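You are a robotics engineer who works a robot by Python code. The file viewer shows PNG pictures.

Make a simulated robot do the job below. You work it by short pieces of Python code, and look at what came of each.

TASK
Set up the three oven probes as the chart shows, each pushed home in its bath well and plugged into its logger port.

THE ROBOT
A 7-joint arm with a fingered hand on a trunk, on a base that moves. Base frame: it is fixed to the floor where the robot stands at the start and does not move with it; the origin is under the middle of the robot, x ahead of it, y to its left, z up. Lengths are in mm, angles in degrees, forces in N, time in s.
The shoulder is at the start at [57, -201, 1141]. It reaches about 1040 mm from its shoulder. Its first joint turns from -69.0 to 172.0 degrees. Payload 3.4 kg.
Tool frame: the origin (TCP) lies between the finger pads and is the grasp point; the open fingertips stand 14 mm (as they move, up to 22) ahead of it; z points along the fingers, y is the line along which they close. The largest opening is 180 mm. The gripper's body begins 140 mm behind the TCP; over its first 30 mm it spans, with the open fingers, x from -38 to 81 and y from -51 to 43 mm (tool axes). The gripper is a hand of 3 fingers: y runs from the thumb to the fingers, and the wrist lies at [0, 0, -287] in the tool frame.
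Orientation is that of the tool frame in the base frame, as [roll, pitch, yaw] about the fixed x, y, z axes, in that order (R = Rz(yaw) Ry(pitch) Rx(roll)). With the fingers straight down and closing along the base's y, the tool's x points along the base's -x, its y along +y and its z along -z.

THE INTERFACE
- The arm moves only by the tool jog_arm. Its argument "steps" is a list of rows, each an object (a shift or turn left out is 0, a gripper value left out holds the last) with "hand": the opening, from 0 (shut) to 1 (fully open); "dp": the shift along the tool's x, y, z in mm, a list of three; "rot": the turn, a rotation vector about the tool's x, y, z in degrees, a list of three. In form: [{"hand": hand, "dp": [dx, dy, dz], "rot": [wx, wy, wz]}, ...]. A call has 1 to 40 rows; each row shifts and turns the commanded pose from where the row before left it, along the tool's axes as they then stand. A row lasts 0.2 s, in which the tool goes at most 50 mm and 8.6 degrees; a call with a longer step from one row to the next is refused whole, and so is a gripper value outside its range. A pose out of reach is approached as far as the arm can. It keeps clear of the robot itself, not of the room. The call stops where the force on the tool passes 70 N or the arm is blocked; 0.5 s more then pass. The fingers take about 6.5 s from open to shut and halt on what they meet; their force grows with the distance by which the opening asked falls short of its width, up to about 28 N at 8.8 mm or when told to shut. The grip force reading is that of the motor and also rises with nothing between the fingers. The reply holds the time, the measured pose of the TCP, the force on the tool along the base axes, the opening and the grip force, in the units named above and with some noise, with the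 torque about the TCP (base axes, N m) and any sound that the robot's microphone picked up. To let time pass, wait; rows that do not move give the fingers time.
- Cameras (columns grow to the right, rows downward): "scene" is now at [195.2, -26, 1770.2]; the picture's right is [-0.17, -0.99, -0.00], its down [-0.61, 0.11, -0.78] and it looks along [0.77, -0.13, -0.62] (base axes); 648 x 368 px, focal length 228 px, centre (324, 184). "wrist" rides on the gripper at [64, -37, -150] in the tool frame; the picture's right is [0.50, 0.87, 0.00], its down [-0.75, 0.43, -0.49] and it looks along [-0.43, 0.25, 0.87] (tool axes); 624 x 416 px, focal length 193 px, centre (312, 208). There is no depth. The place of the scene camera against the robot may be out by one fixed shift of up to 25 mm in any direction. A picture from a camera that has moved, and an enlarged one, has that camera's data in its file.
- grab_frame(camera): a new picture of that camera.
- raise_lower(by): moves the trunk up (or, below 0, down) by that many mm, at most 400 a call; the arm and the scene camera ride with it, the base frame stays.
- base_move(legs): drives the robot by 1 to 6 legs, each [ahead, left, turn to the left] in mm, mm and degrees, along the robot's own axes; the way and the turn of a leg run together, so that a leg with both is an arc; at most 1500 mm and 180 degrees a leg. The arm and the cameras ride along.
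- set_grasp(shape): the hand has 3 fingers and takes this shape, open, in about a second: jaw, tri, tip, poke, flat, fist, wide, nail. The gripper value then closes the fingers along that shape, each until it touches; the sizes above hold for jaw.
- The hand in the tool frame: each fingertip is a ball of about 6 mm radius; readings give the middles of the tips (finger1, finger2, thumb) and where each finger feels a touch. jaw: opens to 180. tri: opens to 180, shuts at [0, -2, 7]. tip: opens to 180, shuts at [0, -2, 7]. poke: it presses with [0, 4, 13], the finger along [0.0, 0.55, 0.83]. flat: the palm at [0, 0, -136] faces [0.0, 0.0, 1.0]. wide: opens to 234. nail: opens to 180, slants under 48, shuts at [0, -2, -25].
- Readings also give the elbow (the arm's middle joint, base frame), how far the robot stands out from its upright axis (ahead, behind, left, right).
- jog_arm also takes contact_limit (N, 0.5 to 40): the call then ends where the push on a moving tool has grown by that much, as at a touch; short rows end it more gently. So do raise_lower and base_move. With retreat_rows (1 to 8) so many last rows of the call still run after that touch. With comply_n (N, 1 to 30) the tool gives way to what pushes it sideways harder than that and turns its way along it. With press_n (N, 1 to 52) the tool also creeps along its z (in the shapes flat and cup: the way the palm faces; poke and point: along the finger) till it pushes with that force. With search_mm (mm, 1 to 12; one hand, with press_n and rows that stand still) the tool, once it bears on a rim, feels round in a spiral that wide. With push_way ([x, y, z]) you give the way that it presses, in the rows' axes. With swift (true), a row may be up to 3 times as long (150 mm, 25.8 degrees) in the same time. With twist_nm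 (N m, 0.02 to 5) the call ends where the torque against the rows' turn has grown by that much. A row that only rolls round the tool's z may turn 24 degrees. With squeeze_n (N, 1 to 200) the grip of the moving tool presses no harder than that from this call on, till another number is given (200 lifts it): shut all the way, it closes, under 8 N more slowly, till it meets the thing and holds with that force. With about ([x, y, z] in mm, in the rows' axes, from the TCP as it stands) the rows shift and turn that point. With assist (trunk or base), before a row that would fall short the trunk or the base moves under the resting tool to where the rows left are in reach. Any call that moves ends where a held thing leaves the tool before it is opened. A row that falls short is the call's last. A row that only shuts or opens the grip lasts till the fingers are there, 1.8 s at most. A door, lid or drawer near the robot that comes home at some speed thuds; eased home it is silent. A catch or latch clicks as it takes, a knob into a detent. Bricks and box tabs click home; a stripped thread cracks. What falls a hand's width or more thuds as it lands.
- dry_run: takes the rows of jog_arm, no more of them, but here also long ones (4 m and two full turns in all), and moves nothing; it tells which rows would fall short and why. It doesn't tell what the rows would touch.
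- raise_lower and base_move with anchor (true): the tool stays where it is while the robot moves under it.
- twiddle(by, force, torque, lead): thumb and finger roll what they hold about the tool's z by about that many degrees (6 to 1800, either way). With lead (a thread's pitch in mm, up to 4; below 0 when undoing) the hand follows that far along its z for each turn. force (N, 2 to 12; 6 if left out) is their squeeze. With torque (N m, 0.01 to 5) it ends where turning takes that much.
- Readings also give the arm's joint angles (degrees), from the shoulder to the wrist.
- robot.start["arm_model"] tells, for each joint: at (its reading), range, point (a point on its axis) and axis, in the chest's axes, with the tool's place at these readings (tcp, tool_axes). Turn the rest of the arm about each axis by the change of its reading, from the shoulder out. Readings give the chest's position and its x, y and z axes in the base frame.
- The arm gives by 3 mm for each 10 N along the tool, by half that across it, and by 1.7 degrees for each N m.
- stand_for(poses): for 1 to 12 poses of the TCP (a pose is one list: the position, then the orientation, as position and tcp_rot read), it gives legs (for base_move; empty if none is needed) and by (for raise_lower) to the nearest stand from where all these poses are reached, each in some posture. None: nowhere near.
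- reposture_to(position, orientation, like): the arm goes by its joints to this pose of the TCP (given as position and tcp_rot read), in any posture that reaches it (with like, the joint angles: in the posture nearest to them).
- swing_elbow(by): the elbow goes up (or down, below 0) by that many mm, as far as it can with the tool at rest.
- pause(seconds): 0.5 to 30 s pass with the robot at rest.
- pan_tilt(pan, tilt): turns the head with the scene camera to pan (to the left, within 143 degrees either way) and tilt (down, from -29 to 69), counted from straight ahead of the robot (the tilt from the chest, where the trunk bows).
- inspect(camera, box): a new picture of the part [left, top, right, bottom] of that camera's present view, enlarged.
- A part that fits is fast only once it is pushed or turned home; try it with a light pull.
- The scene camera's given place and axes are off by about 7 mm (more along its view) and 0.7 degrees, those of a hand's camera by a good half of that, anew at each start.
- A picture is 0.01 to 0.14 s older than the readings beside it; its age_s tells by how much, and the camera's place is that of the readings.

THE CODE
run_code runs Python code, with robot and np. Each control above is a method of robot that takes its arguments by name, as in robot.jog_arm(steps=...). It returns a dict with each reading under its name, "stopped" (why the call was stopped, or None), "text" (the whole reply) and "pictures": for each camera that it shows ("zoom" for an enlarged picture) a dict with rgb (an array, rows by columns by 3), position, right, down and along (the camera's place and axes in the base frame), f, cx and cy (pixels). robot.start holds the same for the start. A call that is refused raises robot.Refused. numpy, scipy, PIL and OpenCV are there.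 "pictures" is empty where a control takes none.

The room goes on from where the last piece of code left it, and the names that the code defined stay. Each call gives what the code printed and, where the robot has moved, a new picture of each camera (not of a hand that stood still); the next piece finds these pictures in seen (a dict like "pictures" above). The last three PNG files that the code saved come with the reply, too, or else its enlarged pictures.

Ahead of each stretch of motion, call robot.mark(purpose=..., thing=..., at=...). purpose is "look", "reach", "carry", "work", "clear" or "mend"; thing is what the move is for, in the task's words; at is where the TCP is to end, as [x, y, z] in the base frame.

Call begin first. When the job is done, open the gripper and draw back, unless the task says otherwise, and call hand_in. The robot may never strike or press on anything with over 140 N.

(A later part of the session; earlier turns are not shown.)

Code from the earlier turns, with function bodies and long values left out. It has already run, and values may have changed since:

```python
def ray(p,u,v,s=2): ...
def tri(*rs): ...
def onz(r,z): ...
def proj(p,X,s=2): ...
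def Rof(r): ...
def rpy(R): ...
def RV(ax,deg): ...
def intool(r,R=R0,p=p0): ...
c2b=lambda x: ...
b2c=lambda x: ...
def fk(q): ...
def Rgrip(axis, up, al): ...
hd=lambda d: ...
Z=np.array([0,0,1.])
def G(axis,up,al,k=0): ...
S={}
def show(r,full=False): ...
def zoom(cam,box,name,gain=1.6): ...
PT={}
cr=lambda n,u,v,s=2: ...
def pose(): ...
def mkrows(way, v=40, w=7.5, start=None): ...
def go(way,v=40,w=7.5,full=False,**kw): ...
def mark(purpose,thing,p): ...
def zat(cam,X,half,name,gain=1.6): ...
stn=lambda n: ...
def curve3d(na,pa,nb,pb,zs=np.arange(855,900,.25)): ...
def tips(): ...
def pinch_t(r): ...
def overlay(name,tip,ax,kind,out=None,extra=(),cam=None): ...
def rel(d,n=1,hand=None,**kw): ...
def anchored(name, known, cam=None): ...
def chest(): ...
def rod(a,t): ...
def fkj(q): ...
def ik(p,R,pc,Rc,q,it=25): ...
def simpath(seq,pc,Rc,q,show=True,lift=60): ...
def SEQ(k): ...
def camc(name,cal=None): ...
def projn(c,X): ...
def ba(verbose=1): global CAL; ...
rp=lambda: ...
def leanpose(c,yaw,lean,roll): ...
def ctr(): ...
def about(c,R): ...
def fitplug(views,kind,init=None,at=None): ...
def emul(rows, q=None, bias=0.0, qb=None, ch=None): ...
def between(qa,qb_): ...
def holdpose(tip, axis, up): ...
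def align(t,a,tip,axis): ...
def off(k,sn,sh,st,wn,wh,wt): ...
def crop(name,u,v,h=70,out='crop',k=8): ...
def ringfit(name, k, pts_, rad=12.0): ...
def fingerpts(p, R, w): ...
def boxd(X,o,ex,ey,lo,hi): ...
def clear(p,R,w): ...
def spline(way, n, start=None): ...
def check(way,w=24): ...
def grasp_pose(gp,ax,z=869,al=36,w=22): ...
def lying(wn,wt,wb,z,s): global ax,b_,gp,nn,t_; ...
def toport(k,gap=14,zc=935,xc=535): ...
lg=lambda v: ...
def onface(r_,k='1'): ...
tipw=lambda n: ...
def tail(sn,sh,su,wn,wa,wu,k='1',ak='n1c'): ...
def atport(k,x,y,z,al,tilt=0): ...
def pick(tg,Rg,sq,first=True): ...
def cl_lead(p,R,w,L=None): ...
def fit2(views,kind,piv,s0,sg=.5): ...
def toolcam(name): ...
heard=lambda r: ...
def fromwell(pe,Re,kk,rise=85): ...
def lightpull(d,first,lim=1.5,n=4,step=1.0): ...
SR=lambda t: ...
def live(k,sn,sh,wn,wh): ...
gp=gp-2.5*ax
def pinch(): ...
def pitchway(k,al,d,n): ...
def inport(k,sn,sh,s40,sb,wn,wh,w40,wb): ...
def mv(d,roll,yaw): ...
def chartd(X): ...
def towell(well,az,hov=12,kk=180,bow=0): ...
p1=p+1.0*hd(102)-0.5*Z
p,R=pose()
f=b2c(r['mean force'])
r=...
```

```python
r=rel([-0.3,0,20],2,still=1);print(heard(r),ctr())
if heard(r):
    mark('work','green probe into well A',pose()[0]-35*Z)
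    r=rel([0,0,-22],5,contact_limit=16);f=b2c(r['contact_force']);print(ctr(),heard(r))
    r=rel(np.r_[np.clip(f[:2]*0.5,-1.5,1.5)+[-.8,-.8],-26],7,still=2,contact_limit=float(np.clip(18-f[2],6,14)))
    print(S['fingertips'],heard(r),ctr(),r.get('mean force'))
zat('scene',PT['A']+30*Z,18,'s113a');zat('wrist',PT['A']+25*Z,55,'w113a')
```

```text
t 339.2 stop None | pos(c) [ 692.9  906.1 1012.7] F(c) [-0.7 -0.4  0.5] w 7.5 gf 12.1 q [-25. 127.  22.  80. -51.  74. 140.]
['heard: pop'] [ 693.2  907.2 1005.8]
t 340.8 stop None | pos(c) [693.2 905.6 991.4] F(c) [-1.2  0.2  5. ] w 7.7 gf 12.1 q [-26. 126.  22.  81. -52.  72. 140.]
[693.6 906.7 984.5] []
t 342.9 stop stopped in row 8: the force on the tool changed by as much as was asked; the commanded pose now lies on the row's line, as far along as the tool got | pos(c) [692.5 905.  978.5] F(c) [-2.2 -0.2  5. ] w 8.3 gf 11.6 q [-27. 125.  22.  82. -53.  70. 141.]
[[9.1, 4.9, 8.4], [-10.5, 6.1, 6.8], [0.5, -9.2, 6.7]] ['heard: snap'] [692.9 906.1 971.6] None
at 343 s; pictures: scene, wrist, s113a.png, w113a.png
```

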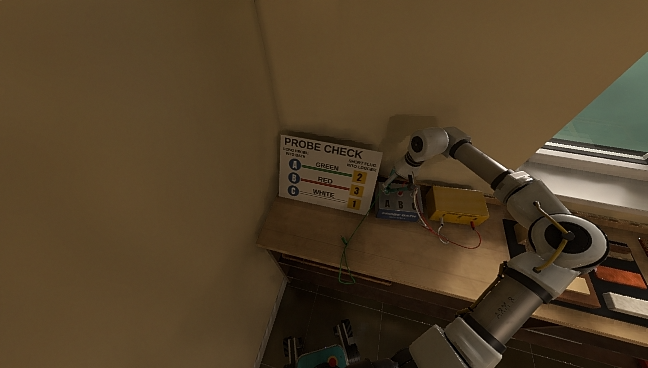

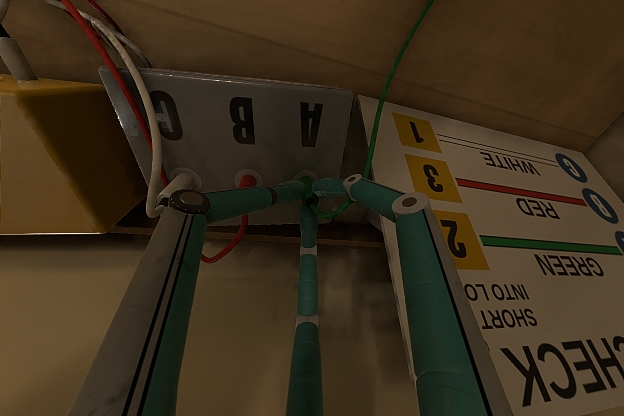

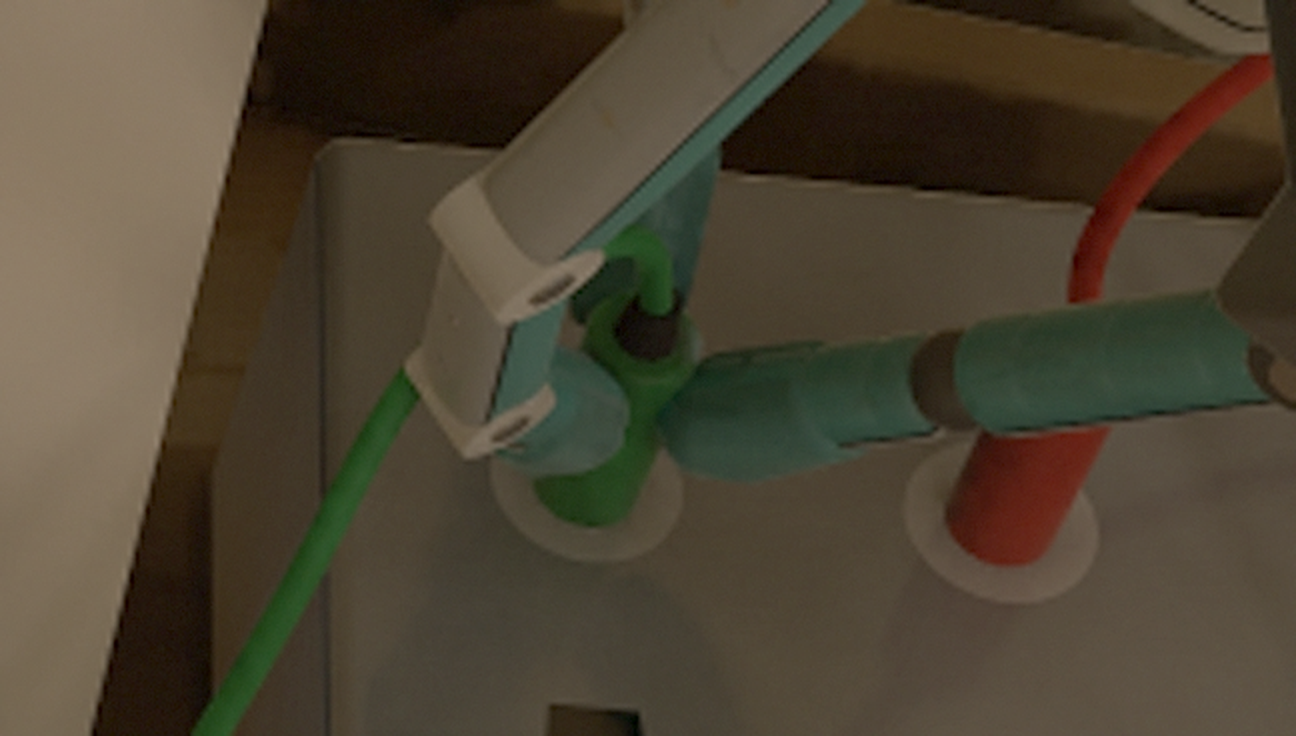

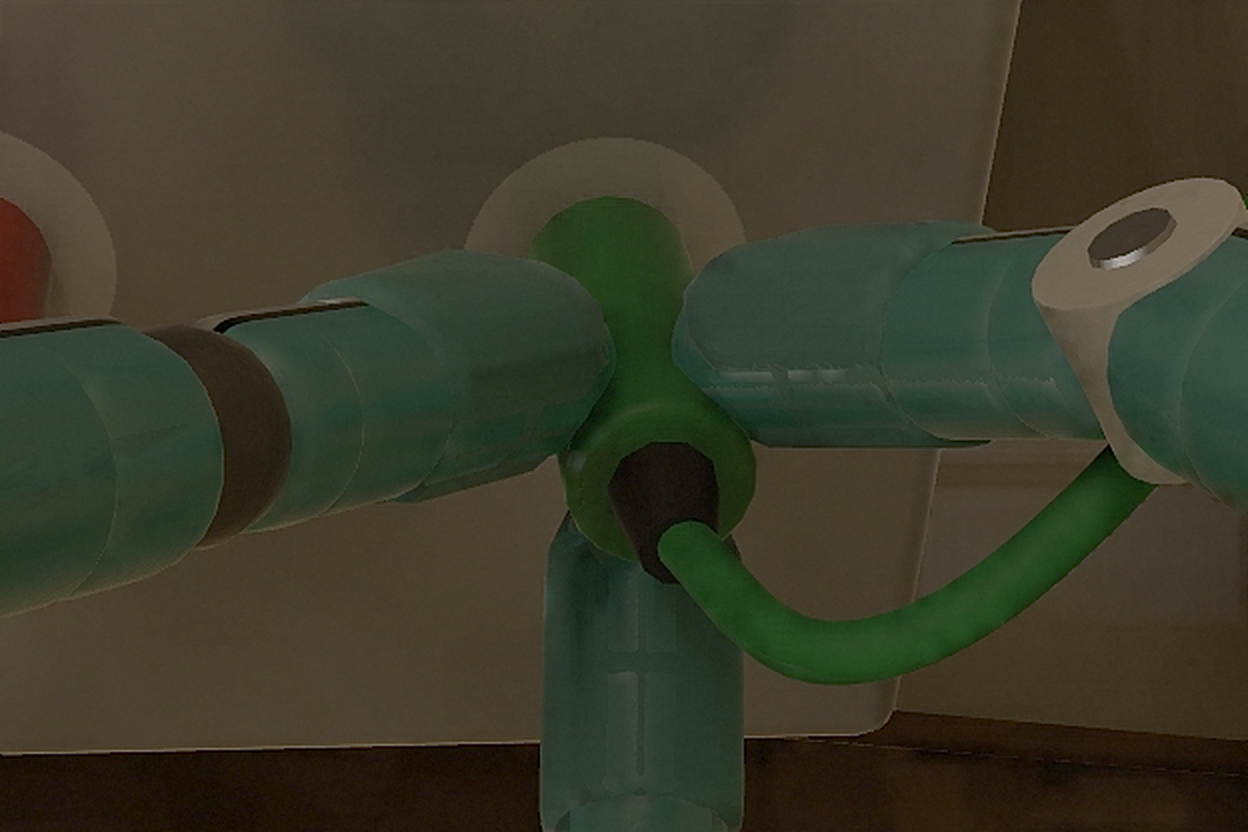

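```python
mark('work','green probe (light pull)',pose()[0]+2*Z)
r=rel([-0.8,0,4.5],2,still=3);f=b2c(r['mean force']);print(ctr(),f)
if f[2]>-1.5: print(lightpull(Z,1,lim=1.5,n=2,step=0.9))
zat('wrist',PT['A']+25*Z,55,'w114a');zat('scene',PT['A']+30*Z,18,'s114a')
```

```text
t 344.0 stop None | pos(c) [692.  905.3 981. ] F(c) [-0.5 -0.1 -3.9] w 7.8 gf 12.6 q [-26. 125.  22.  82. -53.  71. 141.]
[692.4 906.3 974.1] [-1.5  0.3 -3.2]
at 344 s; pictures: scene, wrist, w114a.png, s114a.png
```

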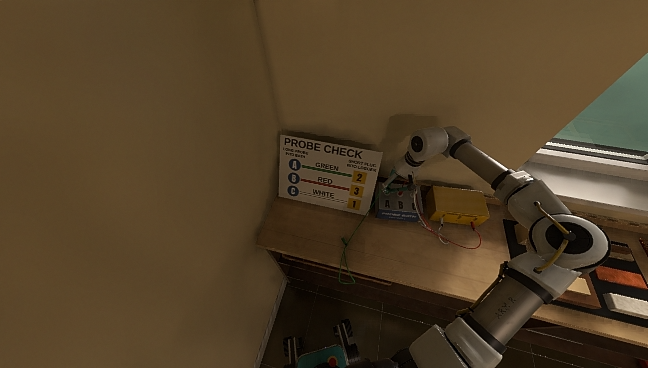

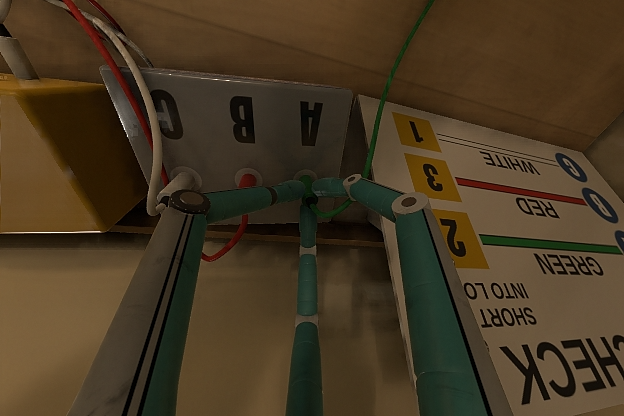

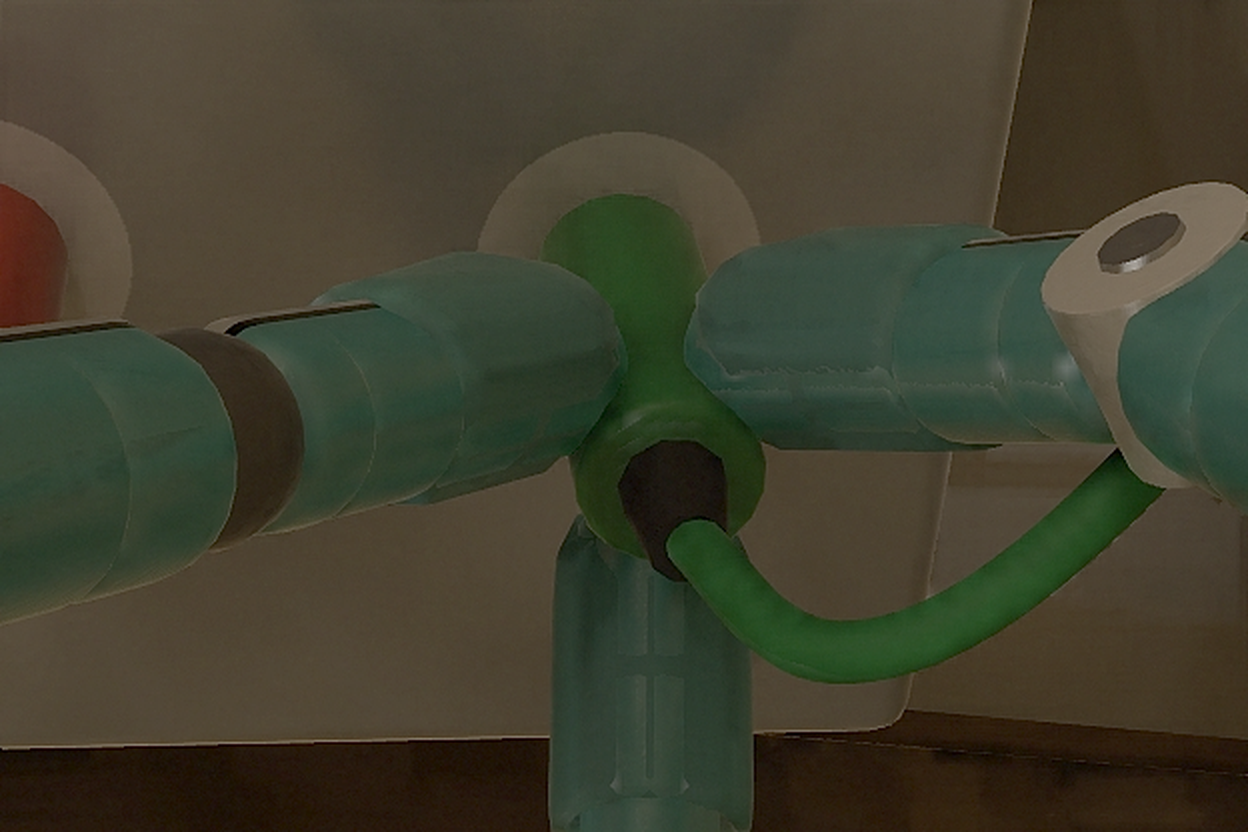

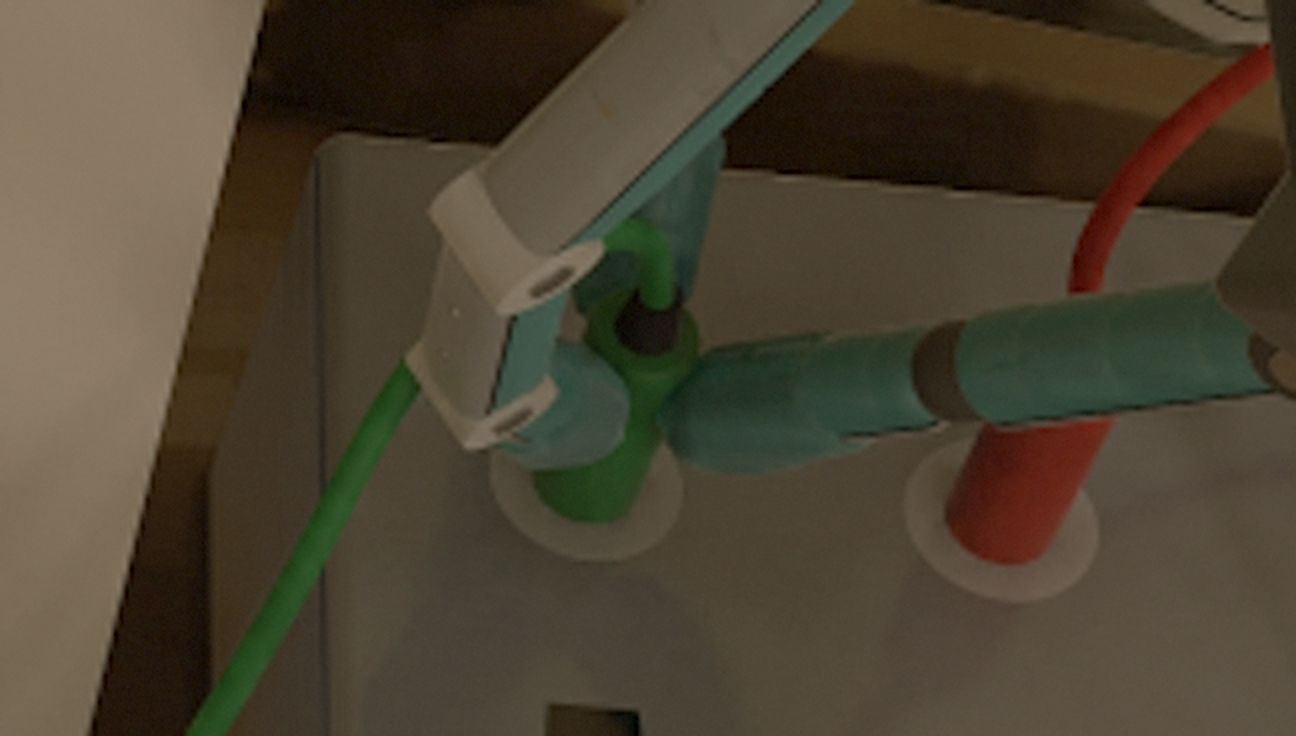

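```python
import inspect as _i
print(pose())
```

```text
(array([692. , 905.3, 981. ]), array([[-0.9,  0.3,  0.1],
       [ 0.3,  0.9,  0.2],
       [-0. ,  0.2, -1. ]]))
at 344 s; pictures: none, as the robot has not moved
```

```python
p,R=pose();mark('work','green probe in well A',p-11.5*Z)
r=rel([0,0,-11.5],3,still=1);print(heard(r),b2c(r['force']) if 'force' in r else list(r.keys()))
mark('clear','green probe',p+80*Z)
r=rel([0,0,6.5],2)
r=rel([0,0,0],1,hand=24,squeeze_n=200)
print(S['touch'])
zat('wrist',PT['A']+[0,0,25],120,'w115a')
zoom('scene',[300,170,460,300],'s115a')
zat('scene',[490,1040,866],40,'s115b')
```

```text
t 344.9 stop None | pos(c) [692.7 905.8 978. ] F(c) [-0.5 -3.  11.9] w 8.0 gf 12.0 q [-27. 125.  22.  82. -53.  70. 141.]
[] ['stopped', 'text', 'clock', 'position', 'tcp_rot', 'contact_force', 'torque', 'grip_width', 'grip_force', 'shape', 'fingertips', 'touch', 'joint angles', 'elbow', "joints allow a turn about the tool's z of", 'trunk travel left (down, up)', 'robot x, y, heading', 'stands out', 'chest position', 'chest axes', 'head pan, tilt', 'pictures']
t 345.6 stop None | pos(c) [692.6 905.7 978.5] F(c) [-1.  -1.7  4.9] w 7.9 gf 12.2 q [-26. 125.  22.  82. -53.  70. 141.]
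t 347.8 stop None | pos(c) [692.6 907.4 978.8] F(c) [-0.3 -0.4  0.1] w 24.9 gf 0.1 q [-26. 125.  21.  82. -53.  70. 141.]
[[5.6, 3.0, 6.8], [-7.6, 4.3, 7.1], [0.5, -6.2, 6.1]]
at 348 s; pictures: scene, wrist, w115a.png, s115a.png, s115b.png
```

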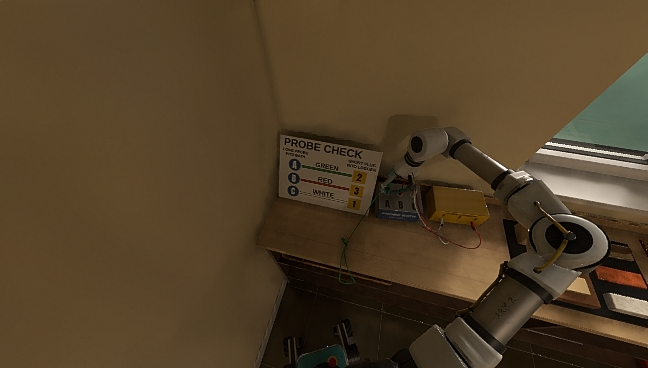

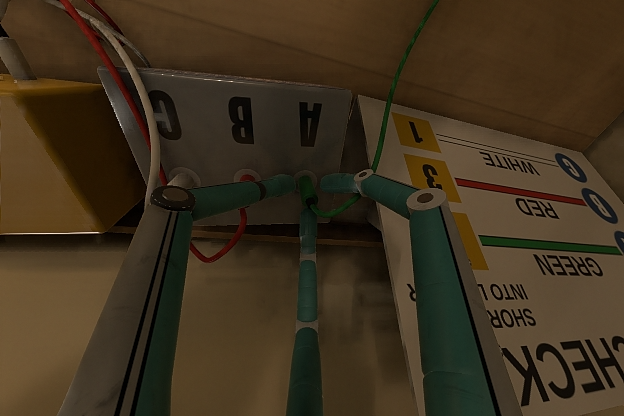

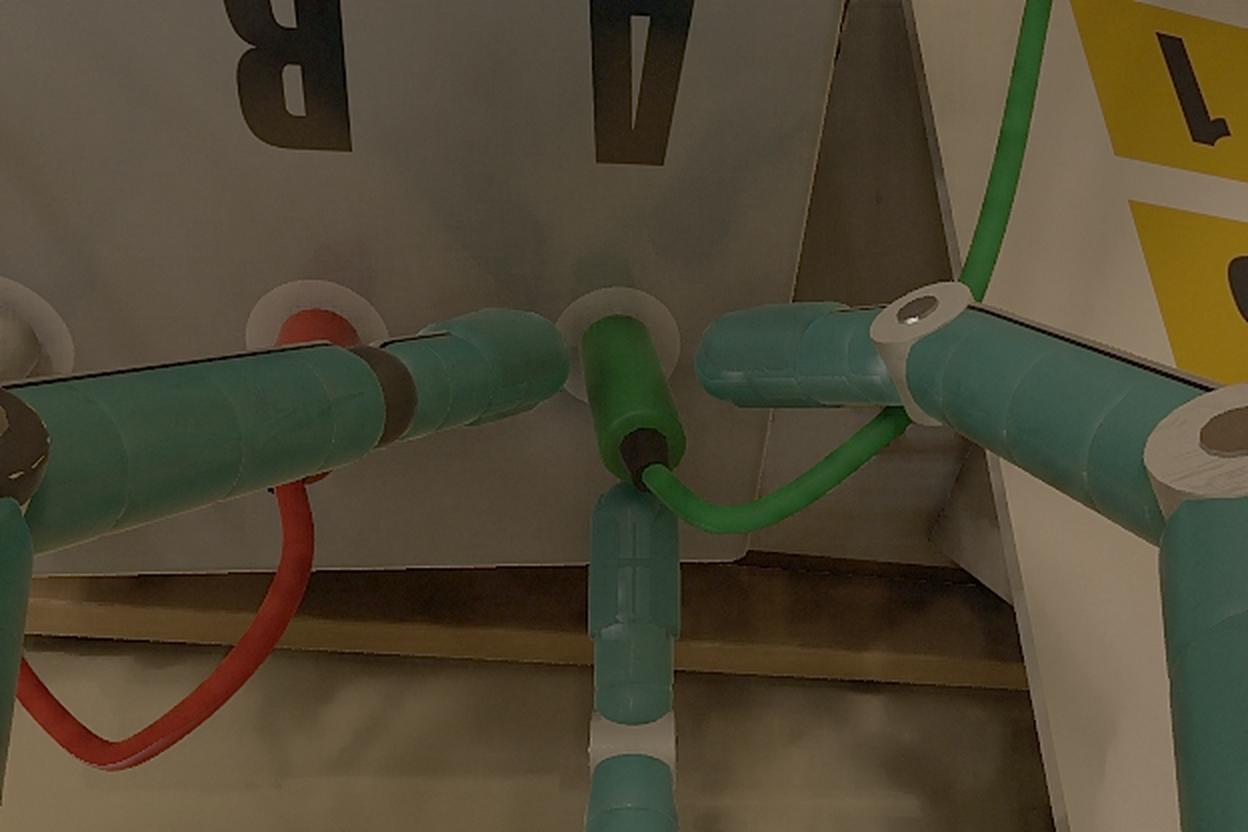

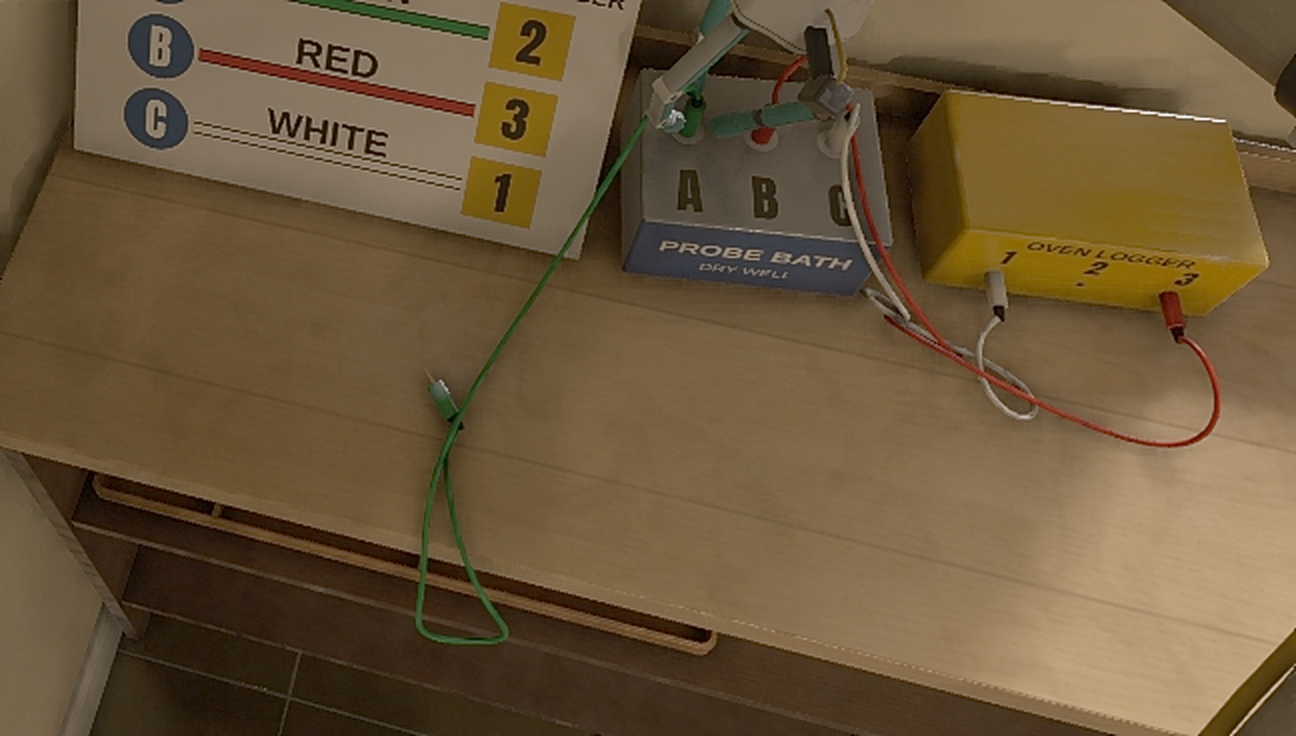

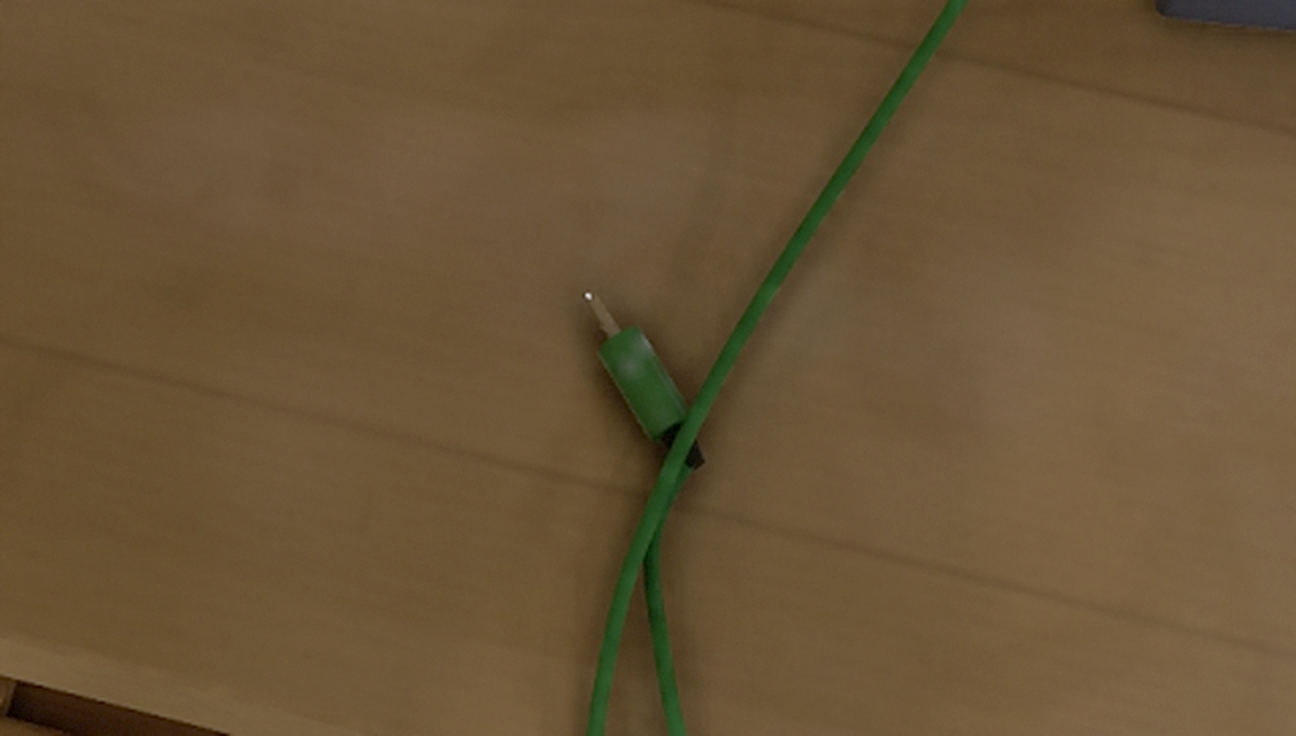

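```python
lying('s115b',(588,296),(697,464),866.8,35)
p,R=pose();way=[(p+40*Z,R,26,2),(p+85*Z+[-8,0,0],R,26,2)]
mark('clear','green probe',way[-1][0])
if check(way): r=go(way,v=49,w=8.55);print(heard(r))
zat('wrist',PT['A']+[0,0,25],120,'w116a')
zoom('scene',[300,170,460,300],'s116a')
zat('scene',[490,1040,866],40,'s116b')
```

```text
tip [ 504.5 1057.9  866.8] boot [ 469.  1023.8  866.8] len 49.2 heading 43.9
[[ 66.6 220.6 973. ]
 [ 82.  249.  973.7]
 [ 49.8 246.5 968.8]]
4 rows {'chart': 40.6, 'bath': 54.9, 'logger': 167.4, 'top': 140.9} (array([-20., 128.,  23.,  79., -50.,  79., 140.]), 426, array([ 385.,  639., 1343.]), np.float64(0.0)) every row is in reach
t 349.3 stop None | pos(c) [ 686.   904.6 1061.9] F(c) [0.8 0.2 0.3] w 26.4 gf 0.0 q [-20. 128.  22.  79. -49.  79. 140.]
[]
at 350 s; pictures: scene, wrist, w116a.png, s116a.png, s116b.png
```

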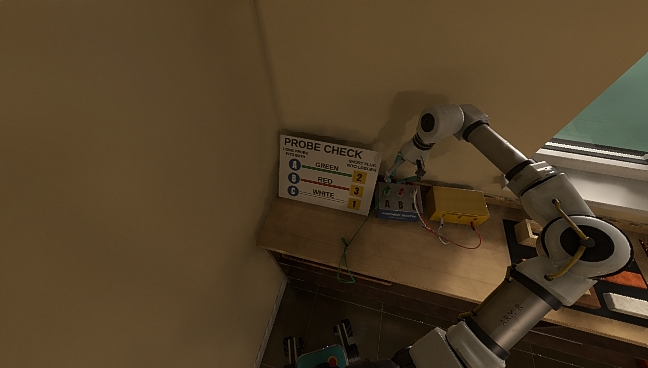

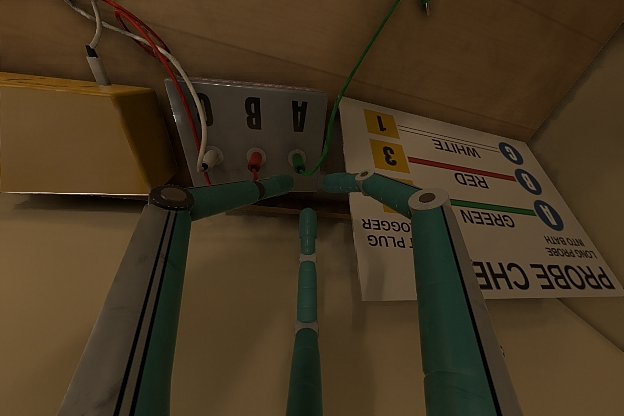

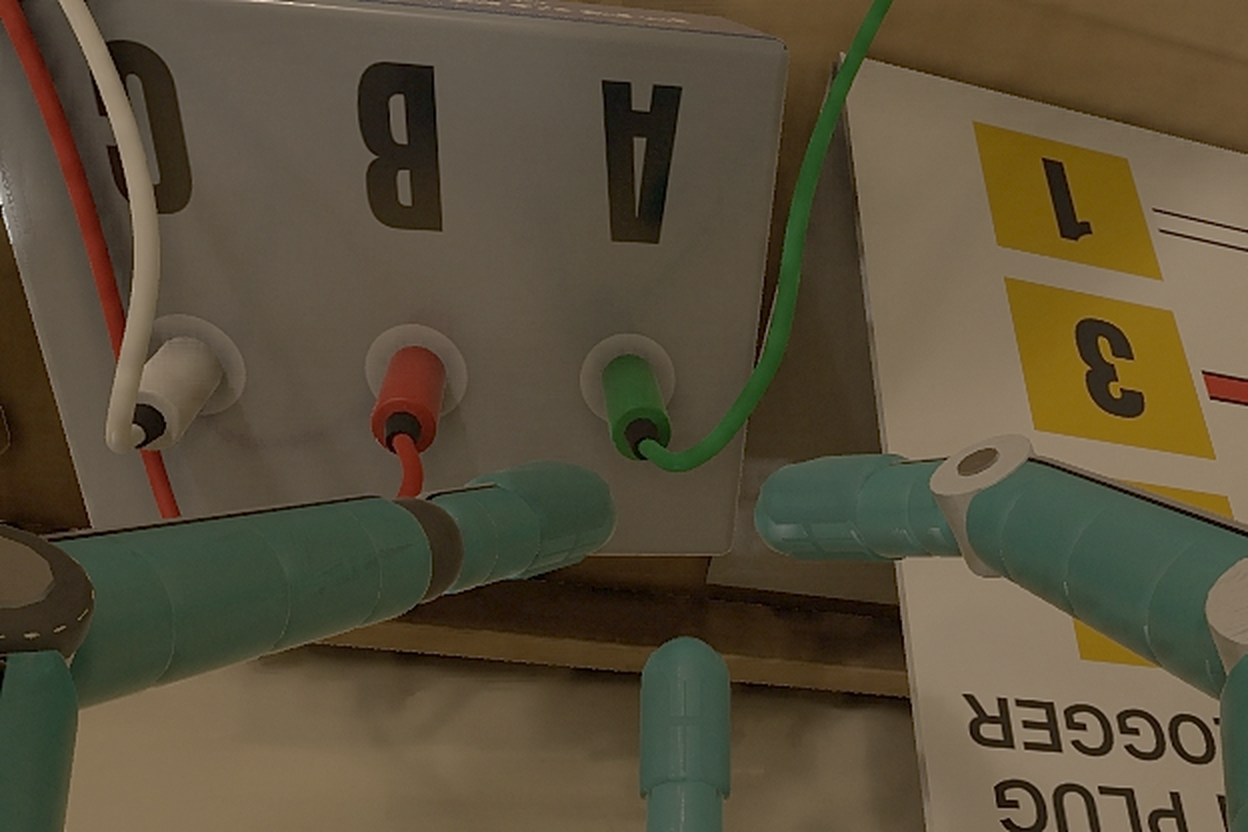

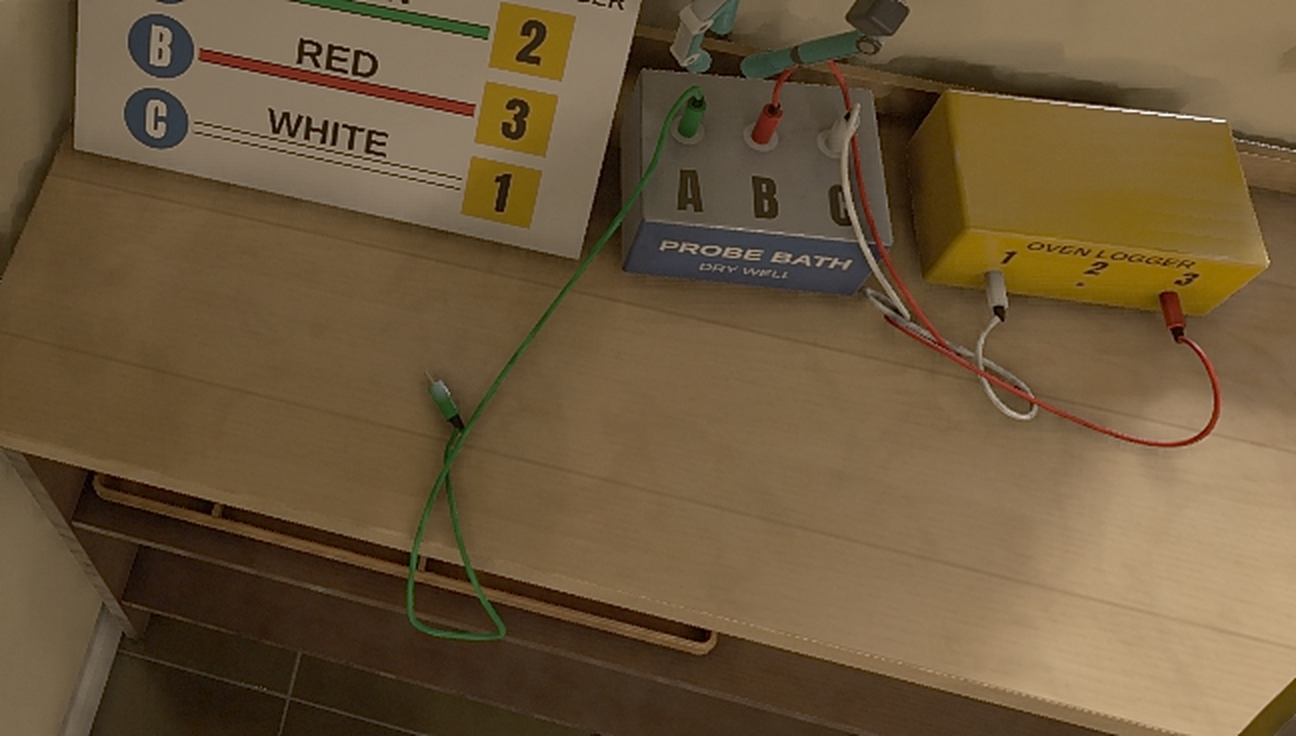

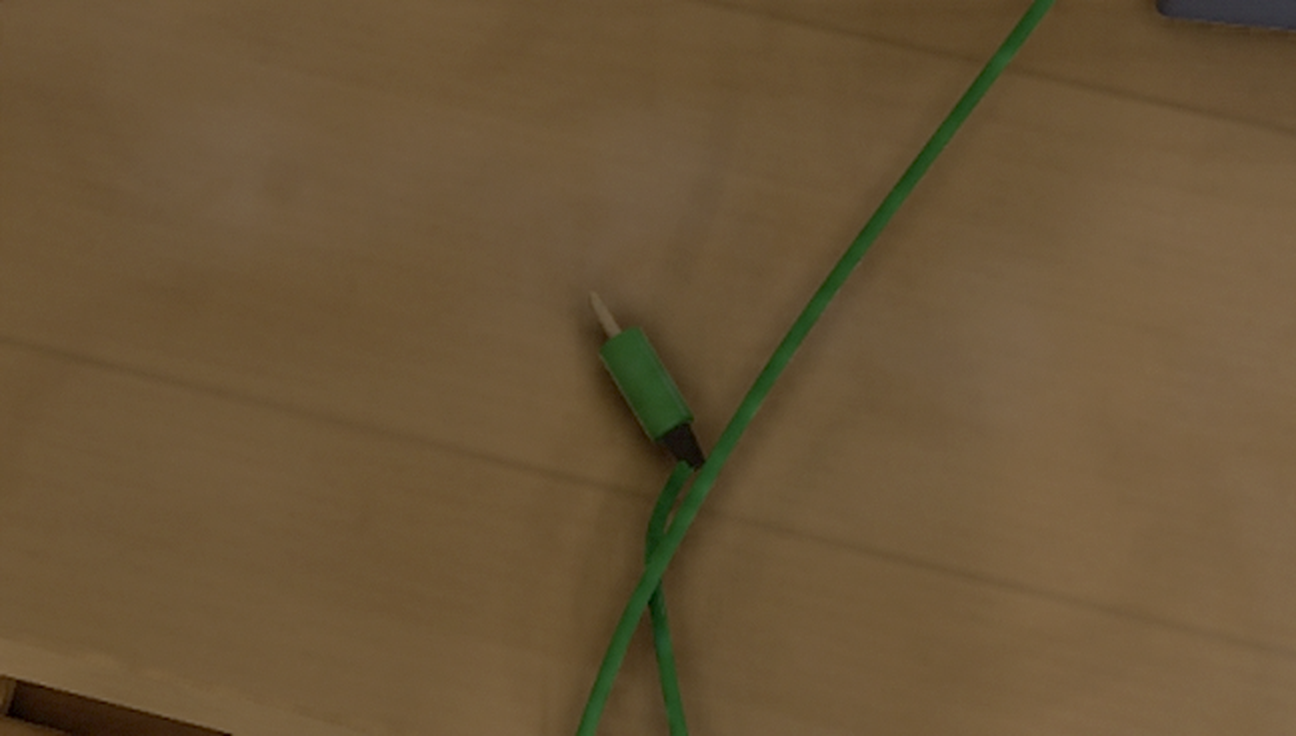

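```python
lying('s116b',(593,294),(697,465),866.8,33)
for uv in [(1042,0),(930,160),(820,300),(750,405),(712,465),(655,570),(590,735)]: print(onz(cr('s116b',*uv),865))
gp0=gp+[-3.5,-3,0];print(gp0)
for h,al in [(44,35),(44,45),(44,50),(50,45)]:
    tg,Rg=grasp_pose(gp0,hd(h),870.5,al,20)
    w1,w2=fromwell(tg+[0,-3,22],Rg,180,rise=0)
    tg2,Rg2=grasp_pose(gp0+42*hd(62),hd(62),870.5,al,20);tg3,Rg3=grasp_pose(gp0+42*hd(62),hd(62),862,33,20)
    print(h,al);check(w2);check(w2+[(tg,Rg,20)]);check(w2+[(tg,Rg,20),(tg2,Rg2,20),(tg3,Rg3,20)])
print(S['trunk travel left (down, up)'],chest())
```

```text
tip [ 505.1 1056.9  866.8] boot [ 468.7 1023.8  866.8] len 49.2 heading 42.2
[[  65.6  213.8 1056.9]
 [  82.   243.4 1056.8]
 [  47.9  243.8 1051.8]]
[612.  959.9 865. ]
[560.9 981.3 865. ]
[ 517.6 1002.   865. ]
[ 487.1 1014.1  865. ]
[ 470.2 1020.3  865. ]
[ 441.9 1028.7  865. ]
[ 400.5 1035.9  865. ]
[ 477.6 1032.1  866.8]
44 35
24 rows {'chart': 52.7, 'bath': 75.3, 'logger': 199.7, 'top': 23.7} (array([ 151.,  103., -147.,  144., -126.,   48.,   37.]), 141, array([ 285.,  490., 1069.]), np.float64(27.5)) would fall short: row 21, 22, 23, 24 (row 21: joint 4 at its end (1 is at the shoulder); short by 10.0 mm and 7.0 degrees; the last pose is in reach with the trunk moved by 100.0 mm; with assist the robot looks for a place from which the rows are in reach)
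25 rows {'chart': 52.7, 'bath': 75.3, 'logger': 199.7, 'top': 1.7} (array([ 145.,  100., -147.,  144., -132.,   44.,   42.]), 141, array([ 289.,  490., 1083.]), np.float64(27.5)) would fall short: row 21, 22, 23, 24, 25 (row 21: joint 4 at its end (1 is at the shoulder); short by 10.0 mm and 7.0 degrees; the last pose is in reach with the trunk moved by 100.0 mm; with assist the robot looks for a place from which the rows are in reach)
29 rows {'chart': 52.7, 'bath': 75.3, 'logger': 199.7, 'top': -6.8} (array([ 139.,   88., -147.,  139., -135.,   27.,   40.]), 141, array([ 340.,  515., 1141.]), np.float64(27.5)) would fall short: row 21, 22, 23, 24, 25 (row 21: joint 4 at its end (1 is at the shoulder); short by 10.0 mm and 7.0 degrees; another posture of the arm reaches the last pose; with assist the robot looks for a place from which the rows are in reach)
44 45
24 rows {'chart': 52.1, 'bath': 75.6, 'logger': 200.3, 'top': 23.8} (array([ -64.,   96.,   72.,  144., -121.,   59.,   53.]), 254, array([ 362.,  532., 1152.]), np.float64(13.2)) would fall short: row 23, 24 (row 23: joint 4 at its end (1 is at the shoulder); short by 10.0 mm and 7.0 degrees; the last pose is in reach with the trunk moved by 50.0 mm; with assist the robot looks for a place from which the rows are in reach)
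25 rows {'chart': 52.1, 'bath': 75.6, 'logger': 200.3, 'top': 1.8} (array([ -66.,   97.,   70.,  144., -126.,   57.,   56.]), 231, array([ 369.,  538., 1151.]), np.float64(13.2)) would fall short: row 23, 24 (row 23: joint 4 at its end (1 is at the shoulder); short by 10.0 mm and 7.0 degrees; the last pose is in reach with the trunk moved by 50.0 mm; with assist the robot looks for a place from which the rows are in reach)
30 rows {'chart': 52.1, 'bath': 75.6, 'logger': 200.3, 'top': -6.8} (array([ -66.,   91.,   58.,  138., -133.,   28.,   38.]), 168, array([ 337.,  513., 1132.]), np.float64(13.2)) would fall short: row 23, 24 (row 23: joint 4 at its end (1 is at the shoulder); short by 10.0 mm and 7.0 degrees; another posture of the arm reaches the last pose; with assist the robot looks for a place from which the rows are in reach)
44 50
24 rows {'chart': 51.7, 'bath': 75.7, 'logger': 200.6, 'top': 23.9} (array([ -33.,  105.,   41.,  144., -118.,   56.,   61.]), 267, array([ 379.,  556., 1216.]), np.float64(3.0)) every row is in reach
25 rows {'chart': 51.7, 'bath': 75.7, 'logger': 200.6, 'top': 1.9} (array([ -51.,  103.,   56.,  144., -122.,   59.,   60.]), 245, array([ 388.,  557., 1182.]), np.float64(3.0)) every row is in reach
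30 rows {'chart': 51.7, 'bath': 75.7, 'logger': 200.6, 'top': -6.8} (array([ -58.,   91.,   50.,  139., -134.,   28.,   38.]), 169, array([ 337.,  513., 1134.]), np.float64(3.0)) every row is in reach
50 45
24 rows {'chart': 51.9, 'bath': 75.7, 'logger': 200.2, 'top': 23.8} (array([ -31.,   93.,   37.,  144., -119.,   52.,   45.]), 250, array([ 342.,  517., 1155.]), np.float64(4.9)) would fall short: row 24 (row 24: joint 4 at its end (1 is at the shoulder); short by 4.0 mm and 3.0 degrees; the last pose is in reach with the trunk moved by 50.0 mm; with assist the robot looks for a place from which the rows are in reach)
25 rows {'chart': 51.9, 'bath': 75.7, 'logger': 200.2, 'top': 1.8} (array([ -51.,   94.,   54.,  144., -124.,   51.,   48.]), 228, array([ 350.,  522., 1149.]), np.float64(4.9)) would fall short: row 24 (row 24: joint 4 at its end (1 is at the shoulder); short by 4.0 mm and 3.0 degrees; the last pose is in reach with the trunk moved by 50.0 mm; with assist the robot looks for a place from which the rows are in reach)
29 rows {'chart': 51.9, 'bath': 75.7, 'logger': 200.2, 'top': -6.8} (array([ -57.,   91.,   49.,  138., -134.,   28.,   38.]), 169, array([ 338.,  513., 1134.]), np.float64(4.9)) would fall short: row 24 (row 24: joint 4 at its end (1 is at the shoulder); short by 4.0 mm and 3.0 degrees; another posture of the arm reaches the last pose; with assist the robot looks for a place from which the rows are in reach)
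[-248.0, 295.0] (array([  11.9,  996.6, 1141.1]), array([[ 0.9, -0.5,  0.1],
       [ 0.5,  0.9,  0.1],
       [-0.1,  0. ,  1. ]]))
at 350 s; pictures: scene, wrist
```

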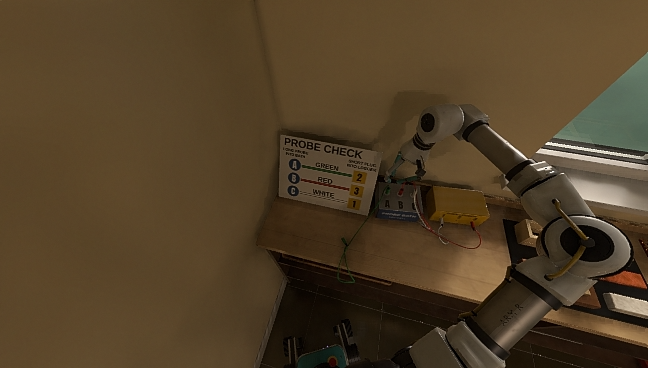

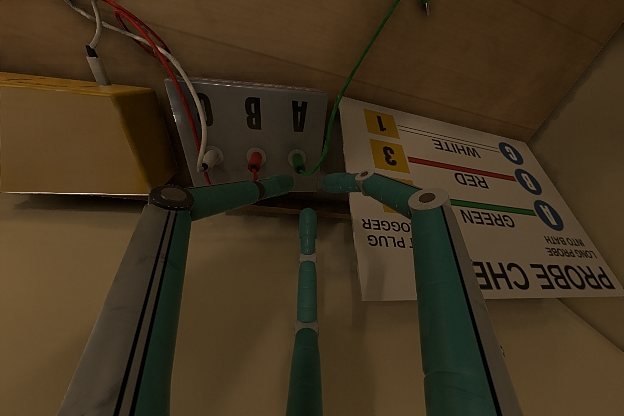

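```python
tg,Rg=grasp_pose(gp0,hd(47),869.5,53,20)
w1,w2=fromwell(tg+[0,-2,20],Rg,180,rise=0)
mark('reach','green plug',tg)
if check(w2):
    r=go(w2,v=49,w=8.55);print(heard(r),b2c(S['elbow']))
    zat('wrist',gp0,70,'w117a');zat('scene',gp0,40,'s117a')
```

```text
24 rows {'chart': 51.4, 'bath': 75.5, 'logger': 200.8, 'top': 20.9} (array([ -21.,  113.,   27.,  142., -114.,   48.,   60.]), 270, array([ 377.,  575., 1269.]), np.float64(0.0)) every row is in reach
t 355.0 stop None | pos(c) [ 477.7 1031.   898.6] F(c) [-0.2  0.1  0. ] w 19.9 gf 0.0 q [ -23.  114.   28.  141. -114.   48.   61.]
[] [ 379.2  580.  1274.3]
at 355 s; pictures: scene, wrist, w117a.png, s117a.png
```

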